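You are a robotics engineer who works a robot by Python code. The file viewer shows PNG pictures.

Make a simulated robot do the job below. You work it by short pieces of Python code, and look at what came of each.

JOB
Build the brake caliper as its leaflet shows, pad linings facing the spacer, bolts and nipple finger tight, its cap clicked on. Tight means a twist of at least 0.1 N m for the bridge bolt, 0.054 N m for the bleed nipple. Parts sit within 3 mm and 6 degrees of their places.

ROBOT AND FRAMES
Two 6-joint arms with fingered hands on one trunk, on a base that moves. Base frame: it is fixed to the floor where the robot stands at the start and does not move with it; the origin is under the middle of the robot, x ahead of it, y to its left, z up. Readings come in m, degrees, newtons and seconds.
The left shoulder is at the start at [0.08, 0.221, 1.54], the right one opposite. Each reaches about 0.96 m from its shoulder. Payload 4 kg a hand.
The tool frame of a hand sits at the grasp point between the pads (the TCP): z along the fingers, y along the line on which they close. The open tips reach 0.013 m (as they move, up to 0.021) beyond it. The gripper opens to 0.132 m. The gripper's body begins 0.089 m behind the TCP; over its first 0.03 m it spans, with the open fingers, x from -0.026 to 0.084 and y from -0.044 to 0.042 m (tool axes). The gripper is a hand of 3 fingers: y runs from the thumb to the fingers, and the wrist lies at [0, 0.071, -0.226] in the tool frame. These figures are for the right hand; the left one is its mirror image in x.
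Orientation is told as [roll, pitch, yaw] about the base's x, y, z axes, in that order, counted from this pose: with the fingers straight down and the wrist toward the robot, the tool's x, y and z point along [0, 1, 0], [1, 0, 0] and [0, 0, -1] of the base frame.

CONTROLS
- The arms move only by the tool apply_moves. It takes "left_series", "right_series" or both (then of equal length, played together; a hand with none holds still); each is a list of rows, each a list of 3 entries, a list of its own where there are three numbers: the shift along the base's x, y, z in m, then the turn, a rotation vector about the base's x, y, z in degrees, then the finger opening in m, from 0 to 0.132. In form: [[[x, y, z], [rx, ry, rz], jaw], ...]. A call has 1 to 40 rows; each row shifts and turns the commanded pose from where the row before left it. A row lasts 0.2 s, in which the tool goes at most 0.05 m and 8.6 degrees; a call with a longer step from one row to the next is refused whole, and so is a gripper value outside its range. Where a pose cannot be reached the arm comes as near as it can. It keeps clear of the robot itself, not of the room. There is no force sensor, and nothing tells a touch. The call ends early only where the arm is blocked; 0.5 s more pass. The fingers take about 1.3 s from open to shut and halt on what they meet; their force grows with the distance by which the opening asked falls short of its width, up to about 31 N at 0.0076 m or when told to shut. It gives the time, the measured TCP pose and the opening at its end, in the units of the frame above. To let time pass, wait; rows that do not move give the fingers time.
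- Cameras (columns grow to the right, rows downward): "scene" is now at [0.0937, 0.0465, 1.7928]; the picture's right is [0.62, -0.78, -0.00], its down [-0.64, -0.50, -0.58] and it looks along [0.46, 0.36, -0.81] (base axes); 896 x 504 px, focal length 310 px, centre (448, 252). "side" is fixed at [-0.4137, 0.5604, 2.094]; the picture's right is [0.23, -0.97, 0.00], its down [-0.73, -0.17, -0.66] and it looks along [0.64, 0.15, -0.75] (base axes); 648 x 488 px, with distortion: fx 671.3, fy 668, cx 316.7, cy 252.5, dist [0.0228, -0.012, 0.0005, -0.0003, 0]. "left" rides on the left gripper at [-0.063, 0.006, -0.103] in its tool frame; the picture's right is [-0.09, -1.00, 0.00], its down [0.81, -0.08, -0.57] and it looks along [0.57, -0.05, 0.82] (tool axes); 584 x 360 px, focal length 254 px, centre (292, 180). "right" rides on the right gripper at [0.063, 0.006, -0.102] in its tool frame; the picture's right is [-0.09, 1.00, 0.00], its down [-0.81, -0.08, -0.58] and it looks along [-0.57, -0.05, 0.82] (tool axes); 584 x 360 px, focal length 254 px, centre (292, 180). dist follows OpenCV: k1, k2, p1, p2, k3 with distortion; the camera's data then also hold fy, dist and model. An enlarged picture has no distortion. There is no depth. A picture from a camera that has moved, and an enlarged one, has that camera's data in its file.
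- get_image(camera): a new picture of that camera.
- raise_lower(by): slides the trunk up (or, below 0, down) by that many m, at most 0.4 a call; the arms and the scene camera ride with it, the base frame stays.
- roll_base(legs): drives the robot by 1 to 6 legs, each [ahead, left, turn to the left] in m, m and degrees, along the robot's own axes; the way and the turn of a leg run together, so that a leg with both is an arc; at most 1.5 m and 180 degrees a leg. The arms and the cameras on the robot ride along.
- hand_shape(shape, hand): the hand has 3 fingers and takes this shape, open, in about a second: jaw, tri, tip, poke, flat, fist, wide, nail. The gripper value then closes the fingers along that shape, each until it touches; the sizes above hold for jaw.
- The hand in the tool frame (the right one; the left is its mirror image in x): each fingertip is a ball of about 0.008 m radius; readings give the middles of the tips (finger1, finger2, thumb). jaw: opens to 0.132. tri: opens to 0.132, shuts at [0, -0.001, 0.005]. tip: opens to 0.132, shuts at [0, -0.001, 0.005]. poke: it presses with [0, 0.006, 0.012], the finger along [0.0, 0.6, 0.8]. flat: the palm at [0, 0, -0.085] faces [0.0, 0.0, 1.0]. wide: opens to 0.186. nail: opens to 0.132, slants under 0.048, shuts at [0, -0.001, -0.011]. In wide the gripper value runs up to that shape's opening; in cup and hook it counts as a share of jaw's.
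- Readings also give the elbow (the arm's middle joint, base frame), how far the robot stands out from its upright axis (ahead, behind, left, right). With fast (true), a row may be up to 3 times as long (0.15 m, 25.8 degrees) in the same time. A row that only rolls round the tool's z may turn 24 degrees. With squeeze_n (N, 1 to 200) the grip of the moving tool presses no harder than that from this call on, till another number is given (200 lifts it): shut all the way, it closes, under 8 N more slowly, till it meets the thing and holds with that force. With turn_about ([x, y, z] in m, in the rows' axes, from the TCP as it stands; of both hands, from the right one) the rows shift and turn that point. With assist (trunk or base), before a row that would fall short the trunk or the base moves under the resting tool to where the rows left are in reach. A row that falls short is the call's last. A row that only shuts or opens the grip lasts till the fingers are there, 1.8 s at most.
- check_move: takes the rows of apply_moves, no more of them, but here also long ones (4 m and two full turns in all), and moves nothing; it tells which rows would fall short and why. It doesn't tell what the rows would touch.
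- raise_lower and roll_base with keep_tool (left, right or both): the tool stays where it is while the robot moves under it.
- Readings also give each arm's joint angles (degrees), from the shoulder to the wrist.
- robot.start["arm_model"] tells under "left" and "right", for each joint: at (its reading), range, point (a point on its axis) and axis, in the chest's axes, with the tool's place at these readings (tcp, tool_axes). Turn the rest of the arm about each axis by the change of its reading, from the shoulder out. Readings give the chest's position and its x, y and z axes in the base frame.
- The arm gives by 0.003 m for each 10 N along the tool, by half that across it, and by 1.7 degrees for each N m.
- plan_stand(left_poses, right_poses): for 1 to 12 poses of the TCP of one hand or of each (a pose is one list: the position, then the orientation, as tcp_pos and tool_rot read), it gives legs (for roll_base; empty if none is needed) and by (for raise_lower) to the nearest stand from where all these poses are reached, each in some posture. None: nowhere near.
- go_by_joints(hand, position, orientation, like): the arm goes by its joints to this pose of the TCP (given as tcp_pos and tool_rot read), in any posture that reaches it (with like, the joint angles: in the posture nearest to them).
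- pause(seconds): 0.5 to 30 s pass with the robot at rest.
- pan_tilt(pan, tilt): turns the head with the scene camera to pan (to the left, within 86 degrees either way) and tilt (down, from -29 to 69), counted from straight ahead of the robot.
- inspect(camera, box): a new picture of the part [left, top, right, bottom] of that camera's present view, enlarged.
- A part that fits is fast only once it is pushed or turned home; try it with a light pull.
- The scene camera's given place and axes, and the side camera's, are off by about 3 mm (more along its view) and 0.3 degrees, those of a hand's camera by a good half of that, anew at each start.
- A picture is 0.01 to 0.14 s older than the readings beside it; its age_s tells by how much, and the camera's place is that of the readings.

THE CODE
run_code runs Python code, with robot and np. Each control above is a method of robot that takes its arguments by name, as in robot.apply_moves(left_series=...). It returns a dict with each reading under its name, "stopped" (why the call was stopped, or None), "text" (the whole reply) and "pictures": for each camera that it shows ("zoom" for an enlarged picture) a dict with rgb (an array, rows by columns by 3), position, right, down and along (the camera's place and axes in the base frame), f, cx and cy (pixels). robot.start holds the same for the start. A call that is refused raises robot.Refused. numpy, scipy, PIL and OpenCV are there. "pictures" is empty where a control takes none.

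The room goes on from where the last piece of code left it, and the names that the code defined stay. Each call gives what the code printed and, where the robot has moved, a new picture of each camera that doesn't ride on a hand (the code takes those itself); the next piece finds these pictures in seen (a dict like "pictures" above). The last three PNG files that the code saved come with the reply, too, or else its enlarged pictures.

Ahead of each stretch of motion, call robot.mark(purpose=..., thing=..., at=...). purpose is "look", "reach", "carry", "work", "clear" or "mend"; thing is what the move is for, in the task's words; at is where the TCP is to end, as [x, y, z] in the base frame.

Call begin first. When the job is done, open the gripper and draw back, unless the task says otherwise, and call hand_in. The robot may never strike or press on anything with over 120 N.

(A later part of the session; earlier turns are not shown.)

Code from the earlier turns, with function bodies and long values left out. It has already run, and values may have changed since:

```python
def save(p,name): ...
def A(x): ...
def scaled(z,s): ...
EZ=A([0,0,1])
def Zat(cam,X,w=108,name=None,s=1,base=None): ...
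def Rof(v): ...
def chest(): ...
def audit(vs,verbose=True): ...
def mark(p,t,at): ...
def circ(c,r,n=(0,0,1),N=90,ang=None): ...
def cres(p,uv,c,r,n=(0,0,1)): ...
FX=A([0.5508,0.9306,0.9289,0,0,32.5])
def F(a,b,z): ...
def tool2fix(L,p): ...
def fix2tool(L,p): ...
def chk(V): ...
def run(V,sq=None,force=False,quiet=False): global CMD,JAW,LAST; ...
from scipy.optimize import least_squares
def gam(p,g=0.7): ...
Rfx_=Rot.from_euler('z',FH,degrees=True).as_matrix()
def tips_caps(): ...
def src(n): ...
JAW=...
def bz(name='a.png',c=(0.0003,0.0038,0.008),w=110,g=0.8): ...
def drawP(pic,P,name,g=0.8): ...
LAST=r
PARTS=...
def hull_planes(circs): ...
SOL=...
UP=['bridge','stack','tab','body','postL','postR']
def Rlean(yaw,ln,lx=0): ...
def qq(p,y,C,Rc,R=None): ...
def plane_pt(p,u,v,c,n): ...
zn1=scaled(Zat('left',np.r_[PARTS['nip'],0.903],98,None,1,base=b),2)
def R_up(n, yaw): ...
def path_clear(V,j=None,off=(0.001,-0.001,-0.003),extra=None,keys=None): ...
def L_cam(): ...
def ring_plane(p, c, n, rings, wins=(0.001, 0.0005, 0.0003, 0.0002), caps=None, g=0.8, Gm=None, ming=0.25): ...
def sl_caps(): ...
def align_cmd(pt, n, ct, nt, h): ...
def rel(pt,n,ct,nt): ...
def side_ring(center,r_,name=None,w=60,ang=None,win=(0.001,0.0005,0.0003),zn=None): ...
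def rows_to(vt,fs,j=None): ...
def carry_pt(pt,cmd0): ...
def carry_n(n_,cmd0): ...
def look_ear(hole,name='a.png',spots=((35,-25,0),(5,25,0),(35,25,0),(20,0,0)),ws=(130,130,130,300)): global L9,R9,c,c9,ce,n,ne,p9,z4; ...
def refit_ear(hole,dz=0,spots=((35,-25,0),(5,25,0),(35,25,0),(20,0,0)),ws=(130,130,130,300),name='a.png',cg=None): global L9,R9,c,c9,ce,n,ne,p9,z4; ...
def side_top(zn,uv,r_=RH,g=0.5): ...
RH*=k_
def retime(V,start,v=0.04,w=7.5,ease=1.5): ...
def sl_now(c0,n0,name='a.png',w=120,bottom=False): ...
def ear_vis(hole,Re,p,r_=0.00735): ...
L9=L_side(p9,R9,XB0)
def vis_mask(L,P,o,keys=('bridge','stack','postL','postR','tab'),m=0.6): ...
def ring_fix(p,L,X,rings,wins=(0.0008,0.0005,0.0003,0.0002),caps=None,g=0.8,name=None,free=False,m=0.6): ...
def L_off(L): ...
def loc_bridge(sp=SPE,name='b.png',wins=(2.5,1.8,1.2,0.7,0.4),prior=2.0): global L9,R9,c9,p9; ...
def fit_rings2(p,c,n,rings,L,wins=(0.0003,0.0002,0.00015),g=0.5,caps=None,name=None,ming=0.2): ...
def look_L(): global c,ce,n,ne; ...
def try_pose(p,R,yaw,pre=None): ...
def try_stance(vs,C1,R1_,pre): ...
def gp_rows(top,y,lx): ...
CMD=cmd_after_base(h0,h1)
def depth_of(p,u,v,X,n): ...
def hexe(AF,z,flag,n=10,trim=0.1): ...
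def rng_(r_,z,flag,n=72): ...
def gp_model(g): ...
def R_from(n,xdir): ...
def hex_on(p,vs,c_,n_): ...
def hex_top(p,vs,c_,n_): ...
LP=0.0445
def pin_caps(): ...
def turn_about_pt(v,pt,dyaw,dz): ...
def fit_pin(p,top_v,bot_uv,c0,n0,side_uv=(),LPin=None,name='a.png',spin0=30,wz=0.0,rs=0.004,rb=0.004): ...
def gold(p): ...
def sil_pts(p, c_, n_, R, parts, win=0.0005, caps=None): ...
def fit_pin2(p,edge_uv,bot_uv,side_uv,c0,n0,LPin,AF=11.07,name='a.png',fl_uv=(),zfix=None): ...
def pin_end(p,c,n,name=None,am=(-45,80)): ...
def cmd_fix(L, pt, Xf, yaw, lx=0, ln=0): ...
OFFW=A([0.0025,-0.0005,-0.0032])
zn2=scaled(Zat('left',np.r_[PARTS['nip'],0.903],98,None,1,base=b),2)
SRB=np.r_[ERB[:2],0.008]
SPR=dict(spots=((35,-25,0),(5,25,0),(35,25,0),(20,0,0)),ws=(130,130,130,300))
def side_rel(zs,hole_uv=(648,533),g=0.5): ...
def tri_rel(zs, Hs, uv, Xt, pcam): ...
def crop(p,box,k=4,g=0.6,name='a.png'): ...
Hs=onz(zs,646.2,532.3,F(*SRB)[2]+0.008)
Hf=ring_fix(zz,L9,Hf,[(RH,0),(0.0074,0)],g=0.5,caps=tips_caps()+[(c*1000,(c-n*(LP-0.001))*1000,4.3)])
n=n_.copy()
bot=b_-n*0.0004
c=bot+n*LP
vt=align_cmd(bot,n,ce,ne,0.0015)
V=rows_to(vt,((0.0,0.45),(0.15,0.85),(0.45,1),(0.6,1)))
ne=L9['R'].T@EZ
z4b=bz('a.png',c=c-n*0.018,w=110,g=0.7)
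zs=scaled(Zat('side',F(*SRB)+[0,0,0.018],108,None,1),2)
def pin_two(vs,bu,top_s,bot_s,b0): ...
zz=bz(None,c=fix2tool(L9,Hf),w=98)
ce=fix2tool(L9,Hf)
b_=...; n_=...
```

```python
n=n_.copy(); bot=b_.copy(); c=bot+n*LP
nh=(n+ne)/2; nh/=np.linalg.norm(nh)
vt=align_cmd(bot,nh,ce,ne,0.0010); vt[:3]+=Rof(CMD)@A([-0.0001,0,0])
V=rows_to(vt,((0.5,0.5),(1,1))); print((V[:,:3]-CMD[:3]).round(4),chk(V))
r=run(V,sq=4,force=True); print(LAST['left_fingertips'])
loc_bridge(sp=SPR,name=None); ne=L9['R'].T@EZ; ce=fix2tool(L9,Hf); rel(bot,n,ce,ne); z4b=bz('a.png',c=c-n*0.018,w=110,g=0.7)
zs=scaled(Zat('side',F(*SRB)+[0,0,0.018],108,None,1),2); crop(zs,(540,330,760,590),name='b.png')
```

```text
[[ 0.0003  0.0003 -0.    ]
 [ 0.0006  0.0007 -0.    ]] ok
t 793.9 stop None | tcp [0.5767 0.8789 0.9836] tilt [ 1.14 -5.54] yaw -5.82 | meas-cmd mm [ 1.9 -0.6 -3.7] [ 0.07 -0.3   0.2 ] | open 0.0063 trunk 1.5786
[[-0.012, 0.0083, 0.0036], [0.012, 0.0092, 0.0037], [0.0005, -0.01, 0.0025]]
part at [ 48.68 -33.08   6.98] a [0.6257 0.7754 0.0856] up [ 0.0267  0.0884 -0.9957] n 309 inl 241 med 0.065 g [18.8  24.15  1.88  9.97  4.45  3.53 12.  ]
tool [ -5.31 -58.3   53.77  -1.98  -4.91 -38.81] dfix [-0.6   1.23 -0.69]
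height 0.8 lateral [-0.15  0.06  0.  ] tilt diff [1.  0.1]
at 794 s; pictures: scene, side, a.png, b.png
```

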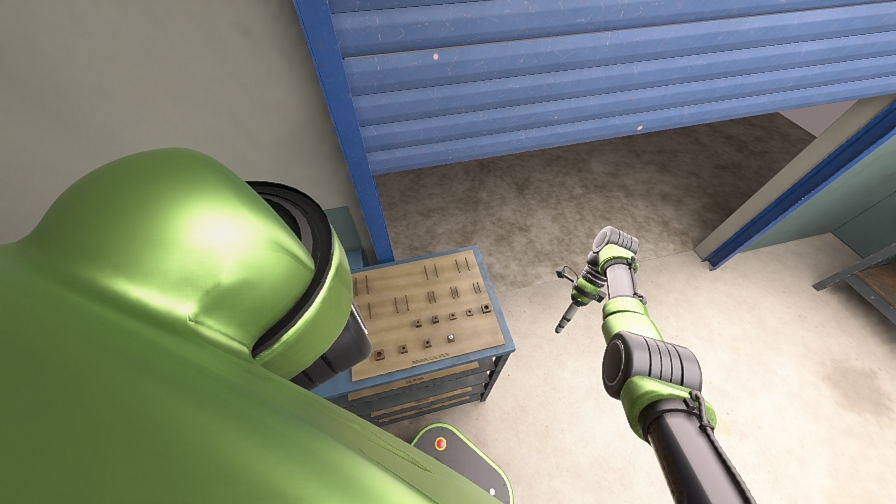

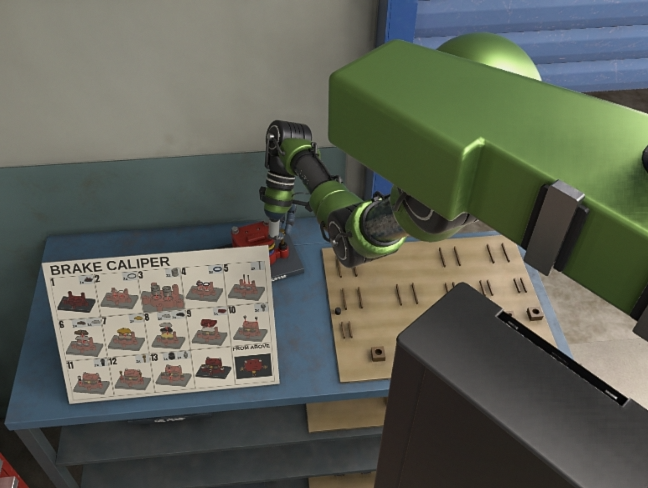

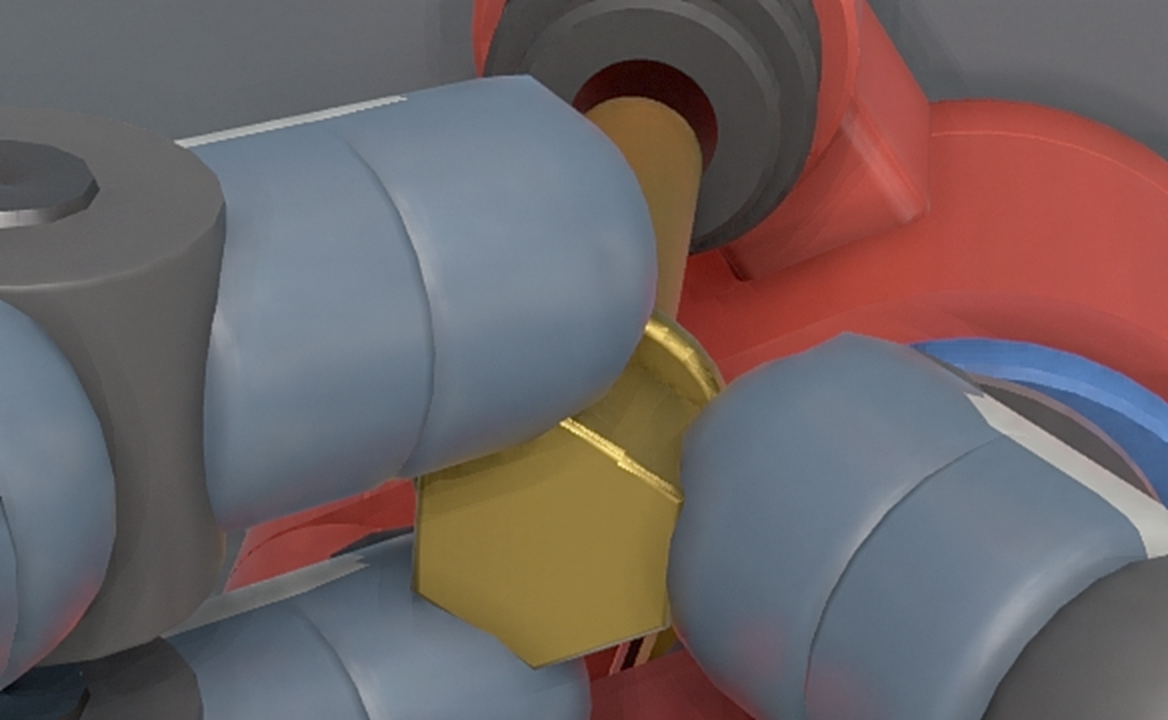

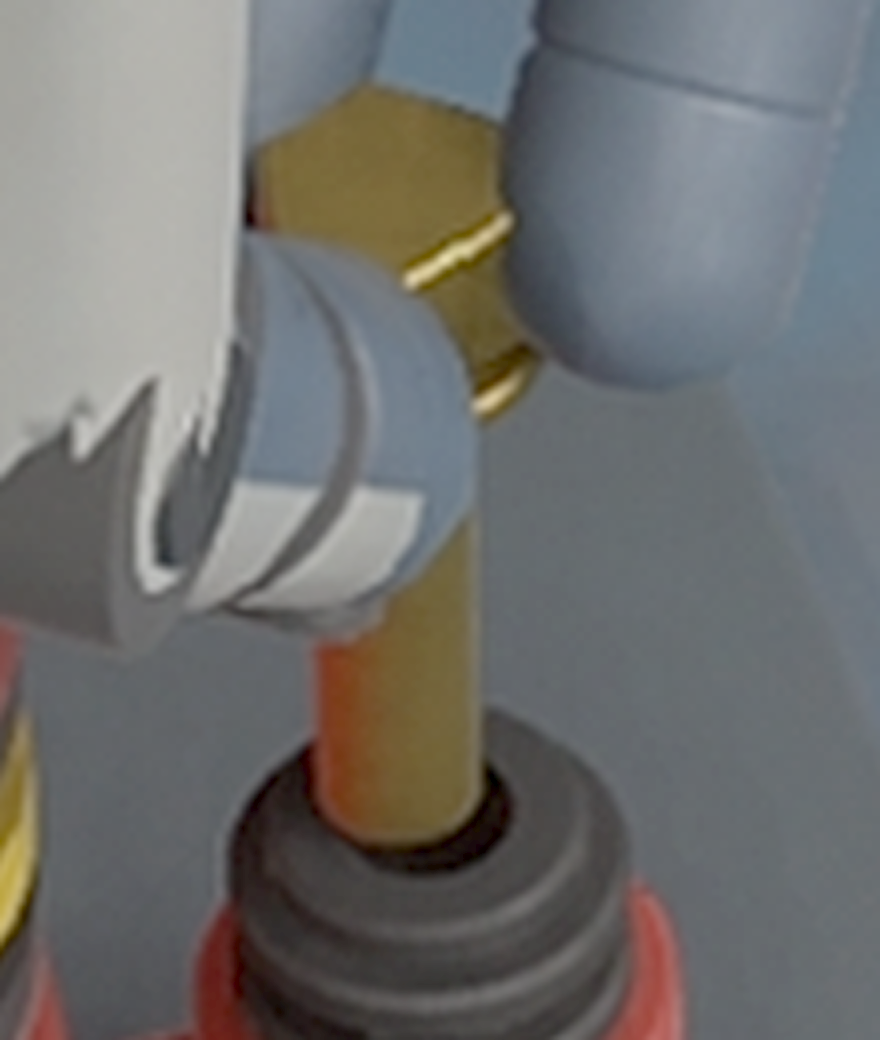

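```python
b_,n_=pin_two([(564,419),(683,501),(668,626),(534,667),(417,591),(423,468)],[(588,113),(610,99),(636,96),(665,105),(688,126),(701,157)],(390,186),(398,784),bot)
zz=bz(None,c=b_,w=98); cc_=b_+n_*LP; b2,uv=pin_end(zz,cc_,n_)
H2=ring_fix(zz,L9,Hf,[(RH,0),(0.0074,0)],g=0.5,caps=tips_caps()+[(cc_*1000,(cc_-n_*(LP-0.001))*1000,4.3)]); ce=fix2tool(L9,H2); rel(b2,n_,ce,ne)
drawP(zz,np.vstack([circ(b2+n_*0.0004,0.004,n_,40),circ(ce,RH,ne,60),circ(ce,0.0074,ne,60)]),'a.png',0.6)
```

```text
slide 6.03 gap 0.58 [0.03 5.   1.41]
slide -0.11 gap 0.08 [-0.09  1.44 45.21]
0.044340309867354544 [0.1648 4.6414]
height 0.48 lateral [1.44 0.34 0.07] tilt diff [-1.4 -0.4]
pin end [-0.04  1.4  45.61] 33 34
ring [ -1.6  -61.84   8.  ] dr -0.0 inl 119 122
height 0.48 lateral [1.61 0.3  0.07] tilt diff [-1.4 -0.4]
at 794 s; pictures: a.png
```

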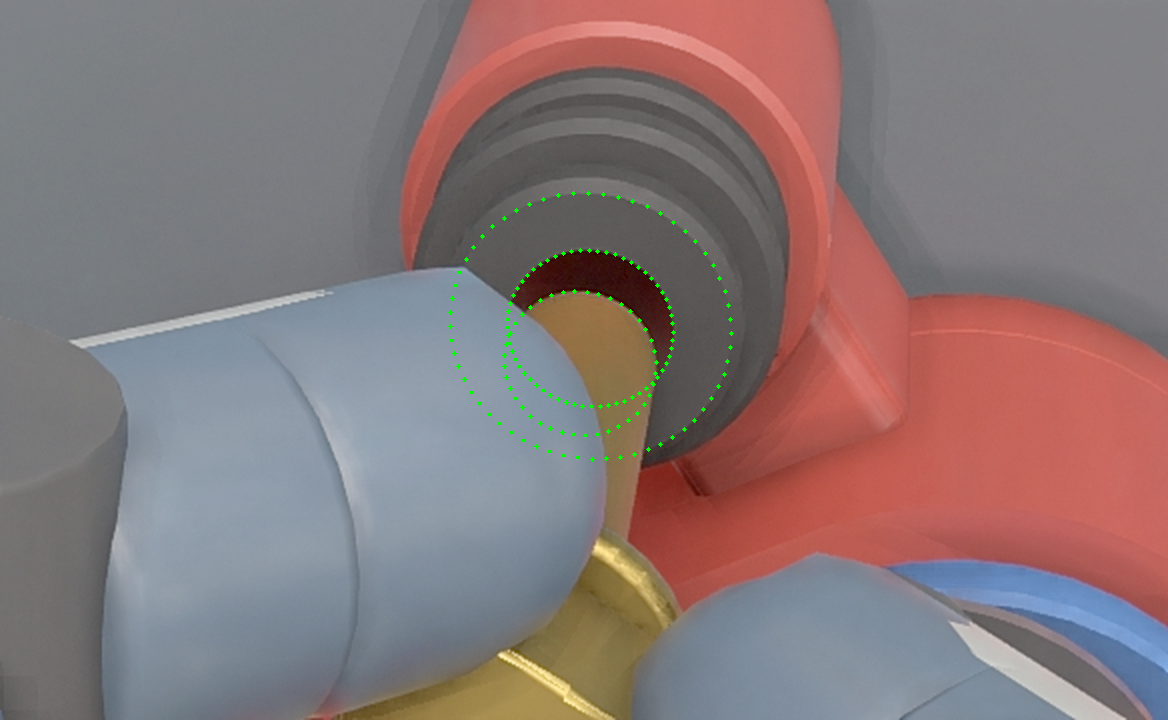

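```python
n=n_.copy(); bot=(b_+b2)/2; c=bot+n*LP; Hf=(Hf+H2)/2; ce=fix2tool(L9,Hf)
vt=align_cmd(bot,n,ce,ne,0.0004); vt[:3]+=Rof(CMD)@A([0.0001,0,0])
V=rows_to(vt,((0.5,0.5),(1,1))); print((V[:,:3]-CMD[:3]).round(4),chk(V))
r=run(V,sq=4,force=True); print(LAST['left_fingertips'])
def look2(box=(540,330,760,590)):
    global ne,ce,zz,zs,b2
    loc_bridge(sp=SPR,name=None); ne=L9['R'].T@EZ
    zz=bz(None,c=c-n*LP,w=98); b2,uv=pin_end(zz,c,n)
    H2=ring_fix(zz,L9,Hf,[(0.0074,0)],g=0.5,caps=tips_caps()+[(c*1000,(c-n*(LP-0.001))*1000,4.8)]); ce=fix2tool(L9,H2); rel(b2,n,ce,ne)
    drawP(zz,np.vstack([circ(b2+n*0.0004,0.004,n,40),circ(ce,RH,ne,60),circ(ce,0.0074,ne,60)]),'a.png',0.6)
    zs=scaled(Zat('side',F(*SRB)+[0,0,0.018],108,None,1),2); crop(zs,box,name='b.png')
look2()
```

```text
[[-0.     -0.0002 -0.    ]
 [-0.     -0.0003 -0.    ]] ok
t 794.5 stop None | tcp [0.5781 0.8773 0.9825] tilt [ 0.01 -4.83] yaw -5.78 | meas-cmd mm [ 3.4 -1.8 -4.8] [ 0.26 -0.14  0.19] | open 0.0063 trunk 1.5786
[[-0.012, 0.0083, 0.0036], [0.012, 0.0092, 0.0037], [0.0005, -0.01, 0.0025]]
part at [ 49.77 -33.28   6.21] a [0.6268 0.7762 0.0678] up [ 0.0086  0.0801 -0.9968] n 306 inl 247 med 0.06 g [18.8  24.15  1.88  9.97  4.45  3.53 12.  ]
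tool [ -5.68 -59.22  53.62  -2.49  -3.89 -38.84] dfix [-0.61  1.66 -0.07]
pin end [-0.01  1.36 45.6 ] 34 35
ring [ -1.64 -61.81   8.  ] dr -0.0 inl 64 66
height 0.28 lateral [-0.13  0.22  0.02] tilt diff [-0.3  0.1]
at 795 s; pictures: scene, side, a.png, b.png
```

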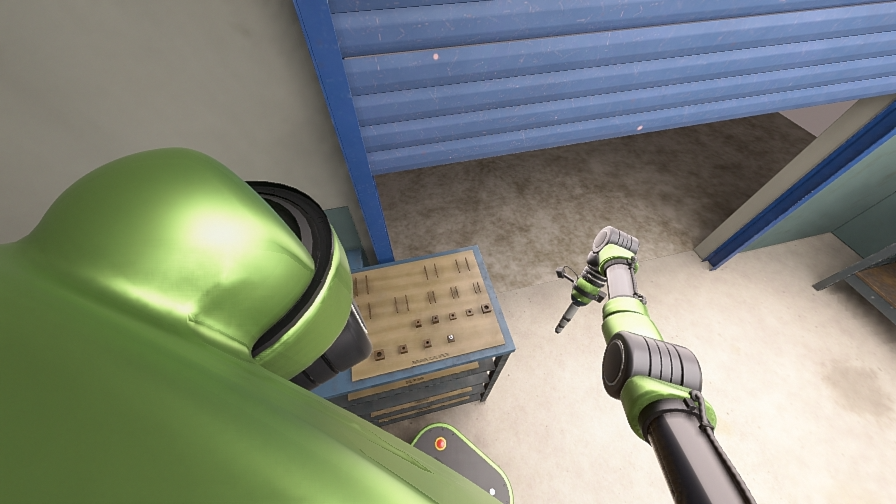

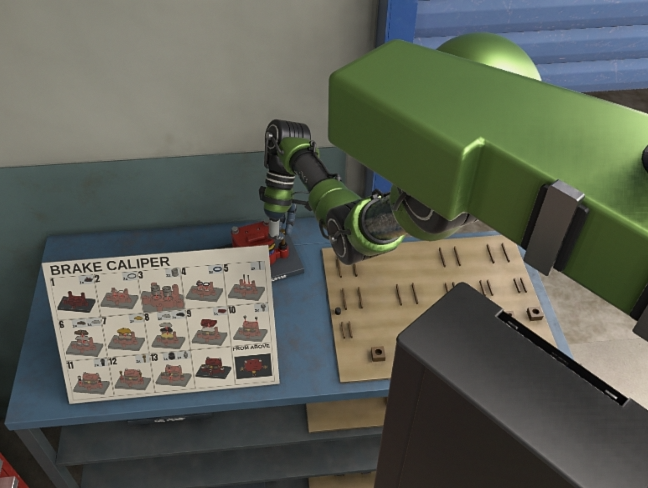

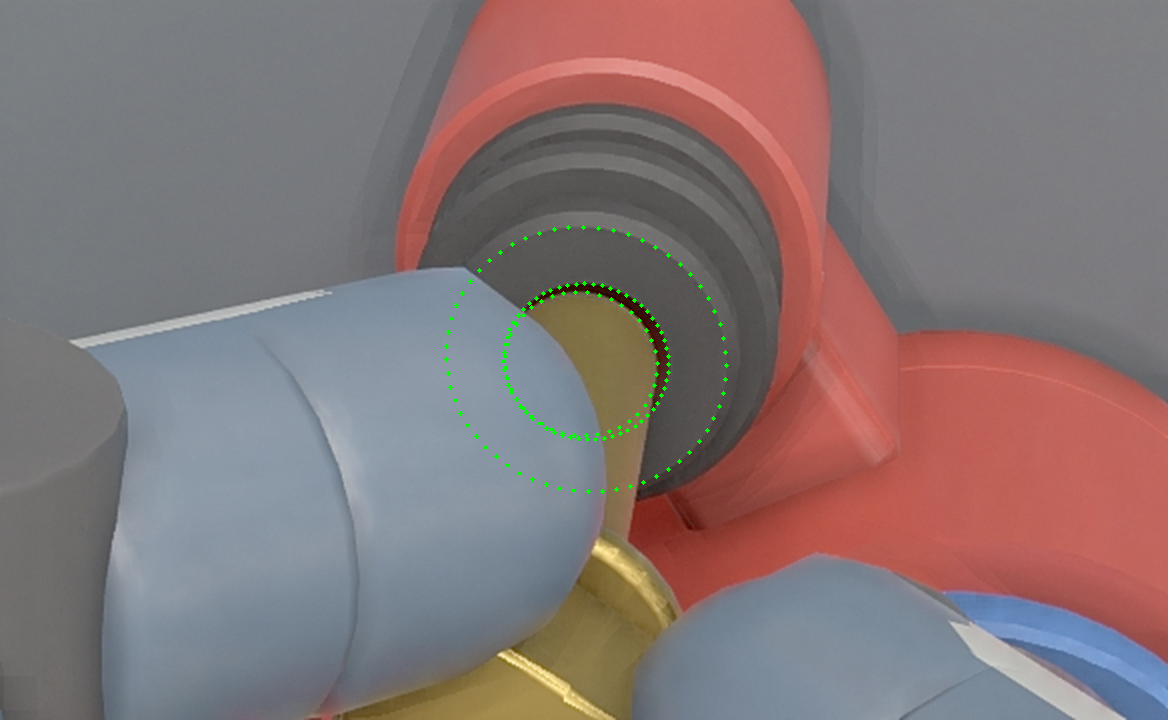

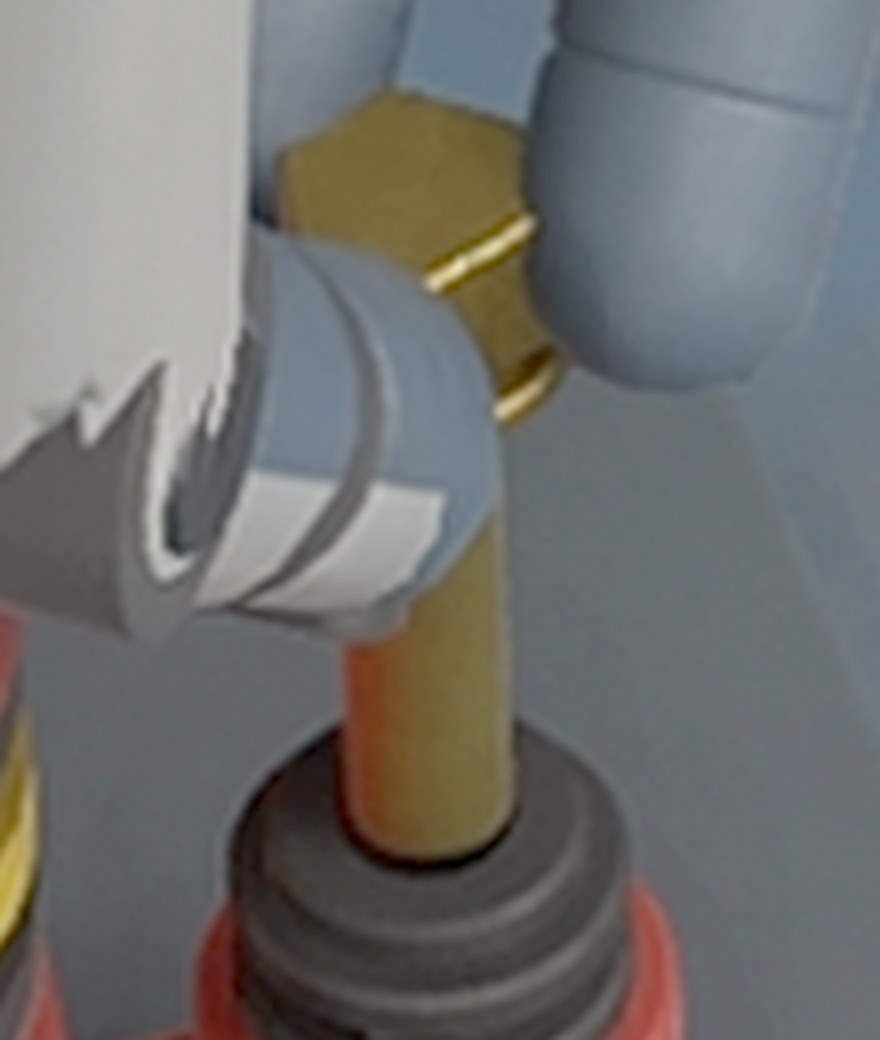

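```python
bot=b2.copy(); c=bot+n*LP; R_=Rof(CMD); d=R_@A([0.00028,-0.00025,0])
V=np.array([np.r_[CMD[:3]+d*f+[0,0,-dz/1000],CMD[3:],JAW] for f,dz in ((1,0.3),(1,1.0),(1,2.0),(1,3.0))])
mark('carry','guide pin',CMD[:3]-[0,0,0.032]); r=run(V,sq=4,force=chk(V)=='ok'); print(LAST['left_fingertips'])
loc_bridge(sp=SPR,name=None); ne=L9['R'].T@EZ; ce=fix2tool(L9,Hf); rel(bot,n,ce,ne); z4b=bz('a.png',c=c-n*0.018,w=110,g=0.7)
zs=scaled(Zat('side',F(*SRB)+[0,0,0.018],108,None,1),2); crop(zs,(540,330,760,590),name='b.png')
```

```text
t 795.7 stop None | tcp [0.5776 0.8788 0.9798] tilt [-0.08 -4.72] yaw -5.78 | meas-cmd mm [ 3.1 -0.6 -4.5] [ 0.17 -0.03  0.18] | open 0.0063 trunk 1.5786
[[-0.012, 0.0083, 0.0036], [0.012, 0.0092, 0.0037], [0.0005, -0.01, 0.0025]]
part at [ 49.16 -32.65   3.53] a [0.6264 0.7768 0.0655] up [ 0.0061  0.0792 -0.9968] n 304 inl 252 med 0.059 g [18.8  24.15  1.88  9.97  4.45  3.53 12.  ]
tool [ -5.57 -58.46  51.01  -2.58  -3.76 -38.8 ] dfix [1.45 0.34 0.68]
height -2.34 lateral [ 0.36 -0.23 -0.02] tilt diff [-0.2  0.1]
at 796 s; pictures: scene, side, a.png, b.png
```

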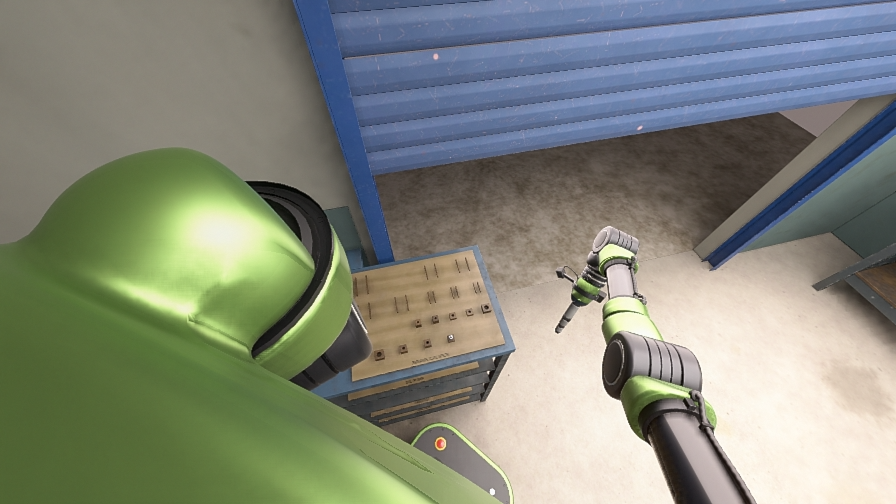

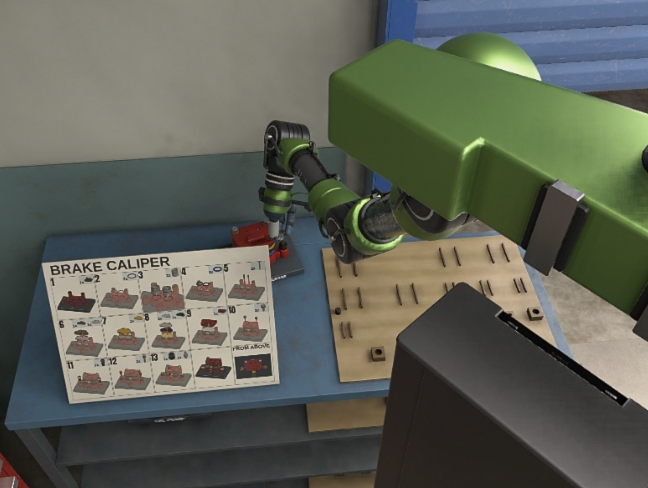

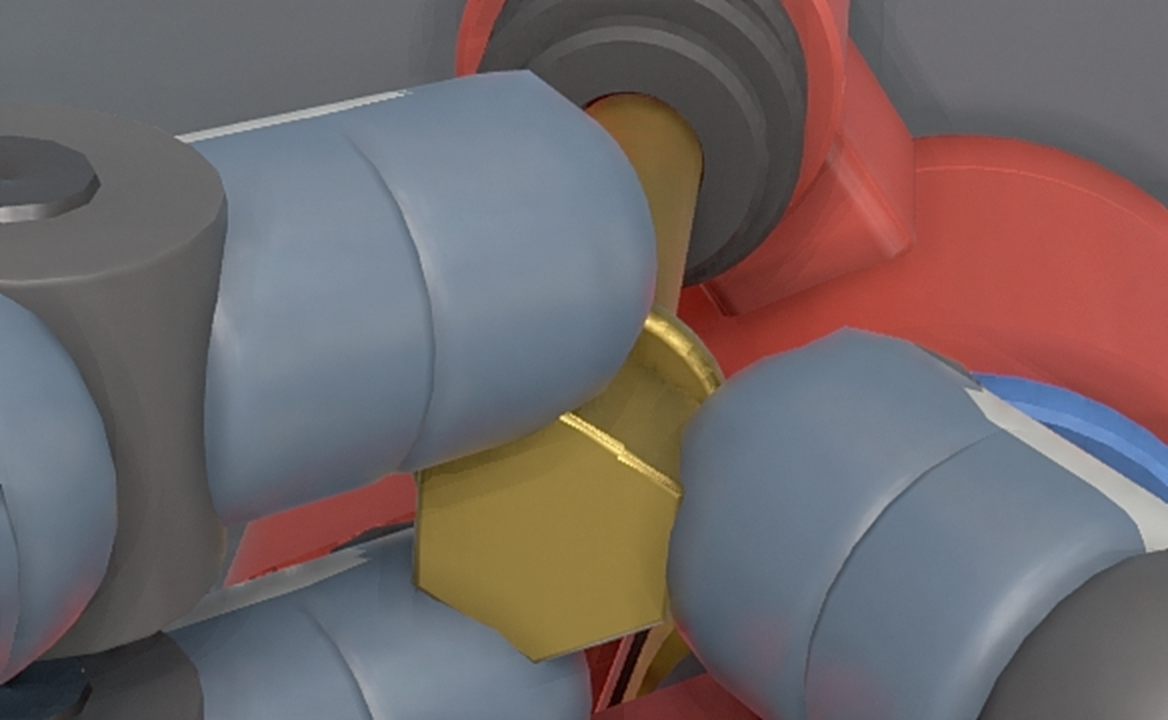

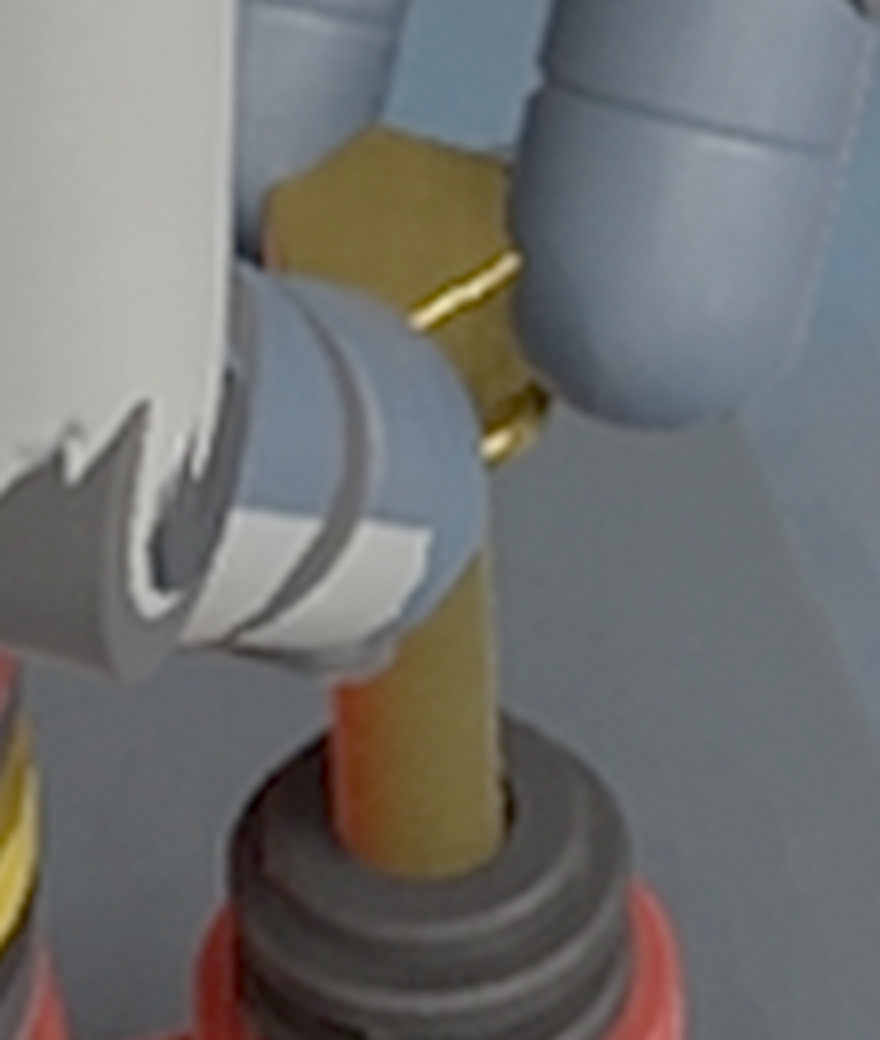

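```python
Pf=np.array([tool2fix(L9,plane_pt(z4b,*q,c,n)) for q in ((564,413),(683,495),(667,619),(534,660),(417,584),(423,465))]); d=np.diff(np.vstack([Pf,Pf[:1]]),axis=0); ed=(np.degrees(np.arctan2(d[:,1],d[:,0]))+30)%60-30; print(ed.round(1),np.median(ed))
dy=-np.median(ed); c0=CMD.copy()
vt=align_cmd(c,ne,ce,ne,0.0125)
V=rows_to(vt,((0.5,0.08),(0.9,0.25),(1,0.47),(1,0.69),(1,0.86),(1,0.95),(1,0.99),(1,1)))
for v,f in zip(V,(0,0,0.03,0.22,0.5,0.8,0.97,1)): v[:6]=turn_about_pt(v[:6],c-n*0.004,dy*f,0)
print((V[:,:3]-CMD[:3]).round(4),V[:,5],chk(V),[qq(v[:3]+OFFW,0,*chest(),Rof(v)) for v in V],path_clear(V,3,off=L_off(L9),keys=UP),audit(V))
```

```text
[-10.   -9.5 -10.9  -9.8  -8.9  -9.1] -9.647780558866906
[[ 0.0001 -0.0001 -0.0024]
 [ 0.0002 -0.0003 -0.0074]
 [ 0.0002 -0.0003 -0.0139]
 [ 0.0002 -0.0005 -0.0205]
 [ 0.0002 -0.0007 -0.0255]
 [ 0.0002 -0.001  -0.0282]
 [ 0.0002 -0.0011 -0.0294]
 [ 0.0002 -0.0011 -0.0297]] [-5.9647 -5.9647 -5.6752 -3.8422 -1.1408  1.7536  3.3937  3.6831] ok [(54, -110, 100), (53, -109, 99), (51, -108, 98), (49, -107, 97), (47, -107, 96), (45, -107, 95), (45, -107, 95), (45, -107, 95)] [(2.2, 'f2', 'bridge'), (2.4, 'f2', 'bridge'), (2.3, 'f2', 'bridge'), (3.6, 'f2', 'bridge'), (4.9, 'f2', 'bridge'), (4.9, 'f2', 'stack'), (4.5, 'f2', 'stack'), (4.4, 'f2', 'stack')] {'joint': (3.571, 0), 'elbow': (46.864, 7), 'leaf': (0.094, 5), 'camleaf': (0.159, 0), 'post': (0.114, 0), 'wall': (0.024, 7)}
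at 796 s; pictures: scene, side
```

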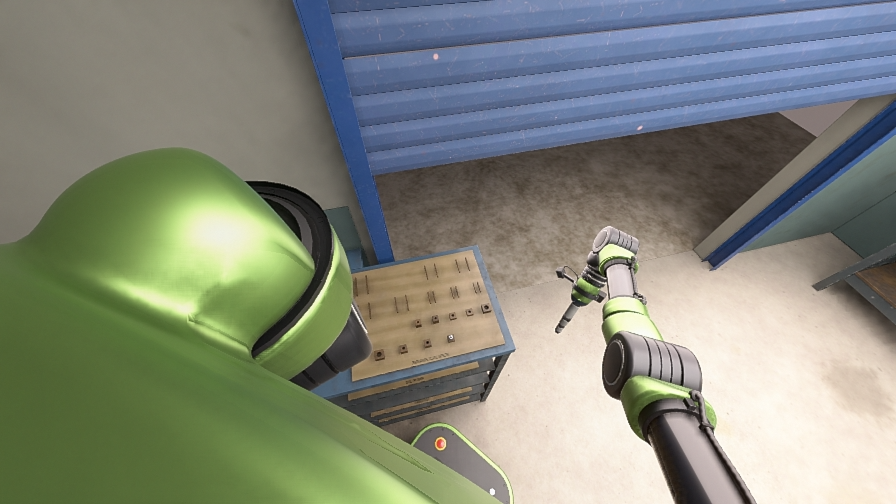

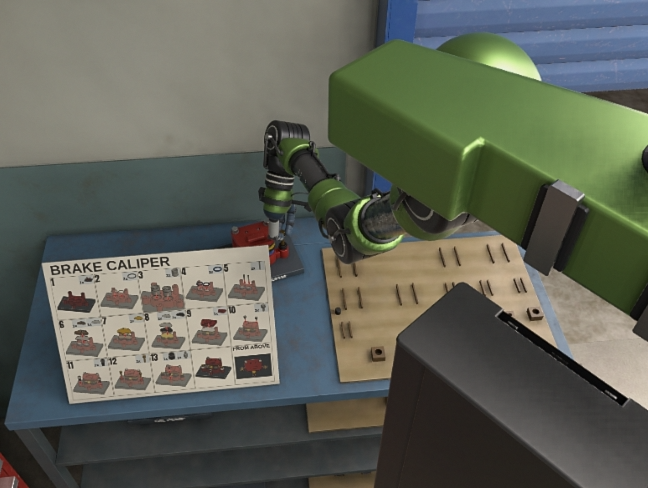

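```python
r=run(V,sq=4,force=True); print(LAST['left_fingertips'])
try:
    loc_bridge(sp=SPR,name=None)
except Exception as e: print(e)
ne=L9['R'].T@EZ; ce=fix2tool(L9,Hf); rel(c,n,ce,ne); z4b=bz('a.png',c=c-n*0.005,w=110,g=0.7)
zs=scaled(Zat('side',F(*SRB)+[0,0,0.018],108,None,1),2); crop(zs,(540,400,760,660),name='b.png')
```

```text
t 797.7 stop None | tcp [0.5781 0.8783 0.9507] tilt [ 0.82 -4.55] yaw 4.02 | meas-cmd mm [ 3.4 -0.  -3.9] [0.28 0.11 0.34] | open 0.0063 trunk 1.5786
[[-0.012, 0.0083, 0.0036], [0.012, 0.0092, 0.0037], [0.0005, -0.01, 0.0025]]
part at [ 51.13 -20.05 -29.29] a [0.494  0.8689 0.032 ] up [ 0.0081  0.0322 -0.9995] n 197 inl 70 med 0.173 g [18.8  24.15  1.88  9.97  4.45  3.53 12.  ]
tool [ -6.8  -54.52  16.16  -0.51  -1.83 -29.61] dfix [-1.37 -5.27  2.67]
height 7.07 lateral [ 3.87 -3.14 -0.07] tilt diff [-0.3  2.8]
at 798 s; pictures: scene, side, a.png, b.png
```

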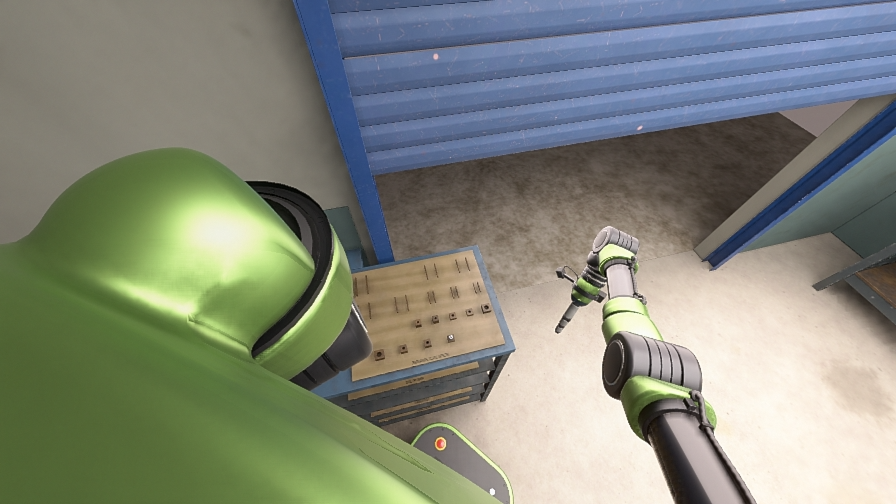

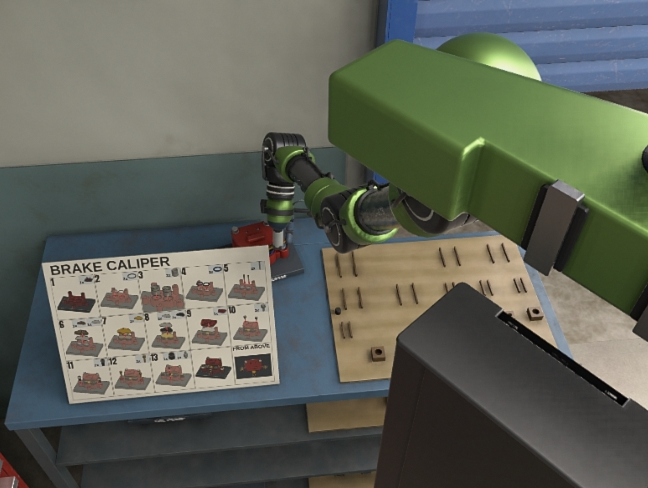

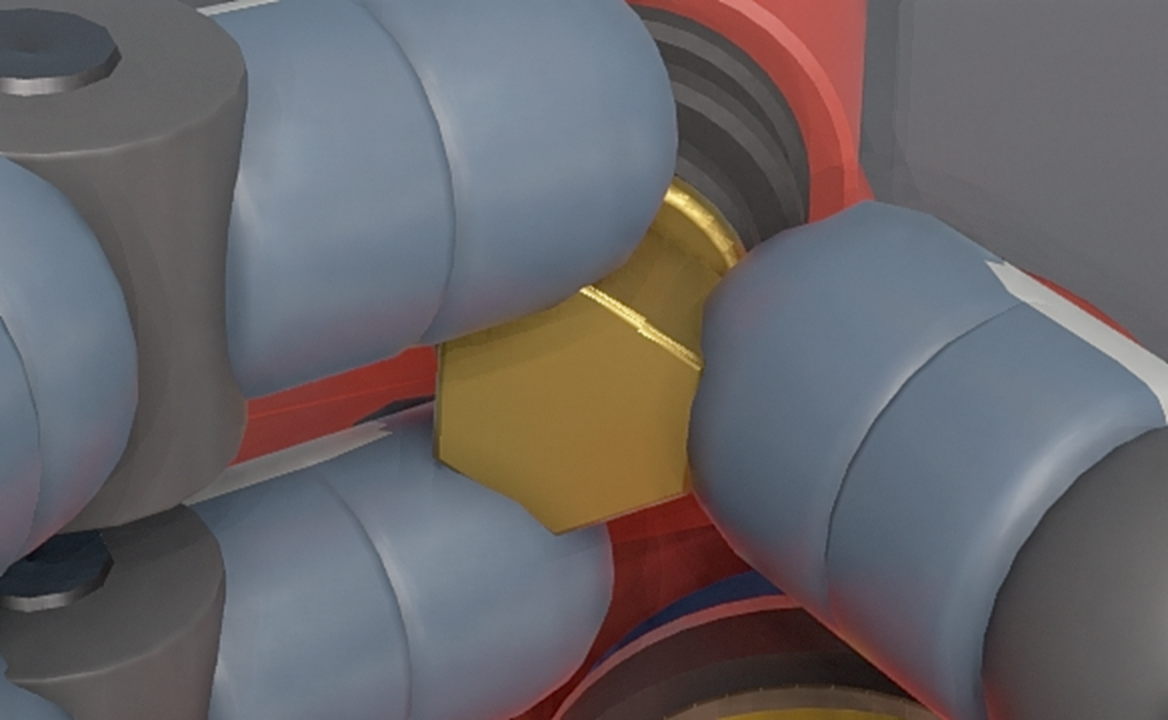

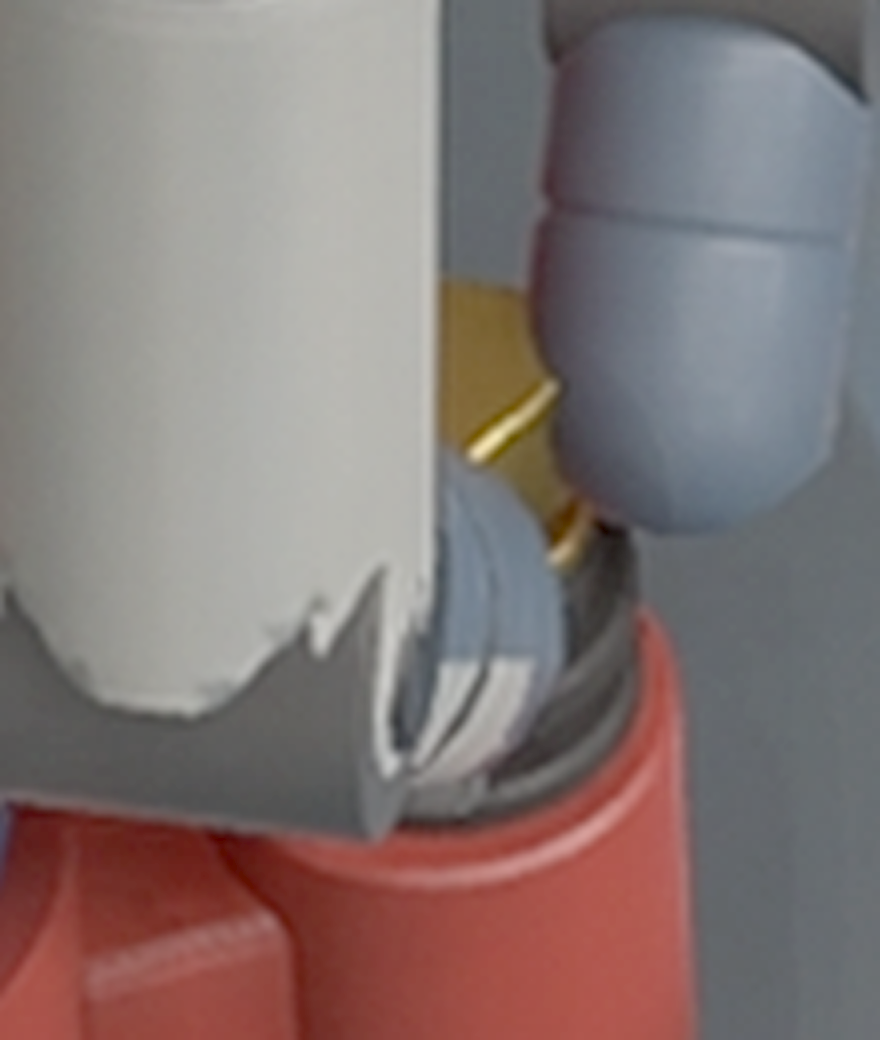

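```python
offR=FX[:3]+Rfx_@A([-5.57,-58.46,51.01])/1000-c0[:3]; print(offR)
SOL['gpR']=(hull_planes([(-1.7,-61.8,8)]),8,19.2)
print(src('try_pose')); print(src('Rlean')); print(PARTS['nip'],PARTS['cap'] if 'cap' in PARTS else PARTS.keys())
C_,Rc_=chest()
for y in (-131,-100,-90,-80,-71,-60,-11,49):
    print(y,[(ln,lx,qq(np.r_[0.432,0.404,0.908],0,C_,Rc_,Rlean(y,ln,lx))) for ln,lx in ((0,0),(0,-8),(0,8),(8,0),(-8,0))])
save(gam(zn2,0.7),'a.png'); save(gam(zn1,0.7),'b.png')
```

```text
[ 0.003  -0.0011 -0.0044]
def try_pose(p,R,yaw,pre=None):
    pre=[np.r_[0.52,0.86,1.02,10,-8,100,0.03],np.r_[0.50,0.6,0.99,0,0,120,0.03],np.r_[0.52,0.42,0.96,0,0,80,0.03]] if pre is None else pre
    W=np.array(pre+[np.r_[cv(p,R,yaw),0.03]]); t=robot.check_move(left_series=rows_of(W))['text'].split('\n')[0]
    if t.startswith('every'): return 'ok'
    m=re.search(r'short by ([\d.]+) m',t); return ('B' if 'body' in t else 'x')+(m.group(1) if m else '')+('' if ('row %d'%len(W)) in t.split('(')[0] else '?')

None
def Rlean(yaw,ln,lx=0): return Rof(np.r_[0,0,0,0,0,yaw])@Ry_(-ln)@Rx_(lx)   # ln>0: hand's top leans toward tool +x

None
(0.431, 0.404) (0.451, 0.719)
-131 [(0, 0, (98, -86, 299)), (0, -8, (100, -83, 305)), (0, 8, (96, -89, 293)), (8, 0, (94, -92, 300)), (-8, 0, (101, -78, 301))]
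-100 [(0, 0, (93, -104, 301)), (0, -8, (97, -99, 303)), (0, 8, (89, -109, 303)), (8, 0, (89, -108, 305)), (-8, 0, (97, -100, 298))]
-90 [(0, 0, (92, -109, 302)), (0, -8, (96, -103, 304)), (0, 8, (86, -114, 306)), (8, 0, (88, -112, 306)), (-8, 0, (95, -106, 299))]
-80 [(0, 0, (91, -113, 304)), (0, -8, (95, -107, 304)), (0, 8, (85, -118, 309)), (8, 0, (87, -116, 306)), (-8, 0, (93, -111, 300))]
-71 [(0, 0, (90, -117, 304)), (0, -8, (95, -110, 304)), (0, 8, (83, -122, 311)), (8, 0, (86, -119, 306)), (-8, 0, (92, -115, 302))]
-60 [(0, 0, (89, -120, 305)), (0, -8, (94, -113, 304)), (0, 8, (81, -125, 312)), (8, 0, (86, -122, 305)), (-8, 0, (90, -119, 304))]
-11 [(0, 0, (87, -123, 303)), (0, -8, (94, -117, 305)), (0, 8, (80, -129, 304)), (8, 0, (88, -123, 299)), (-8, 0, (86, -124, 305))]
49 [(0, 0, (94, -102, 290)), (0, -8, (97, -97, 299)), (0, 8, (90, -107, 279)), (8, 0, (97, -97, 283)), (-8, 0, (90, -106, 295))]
at 798 s; pictures: a.png, b.png
```

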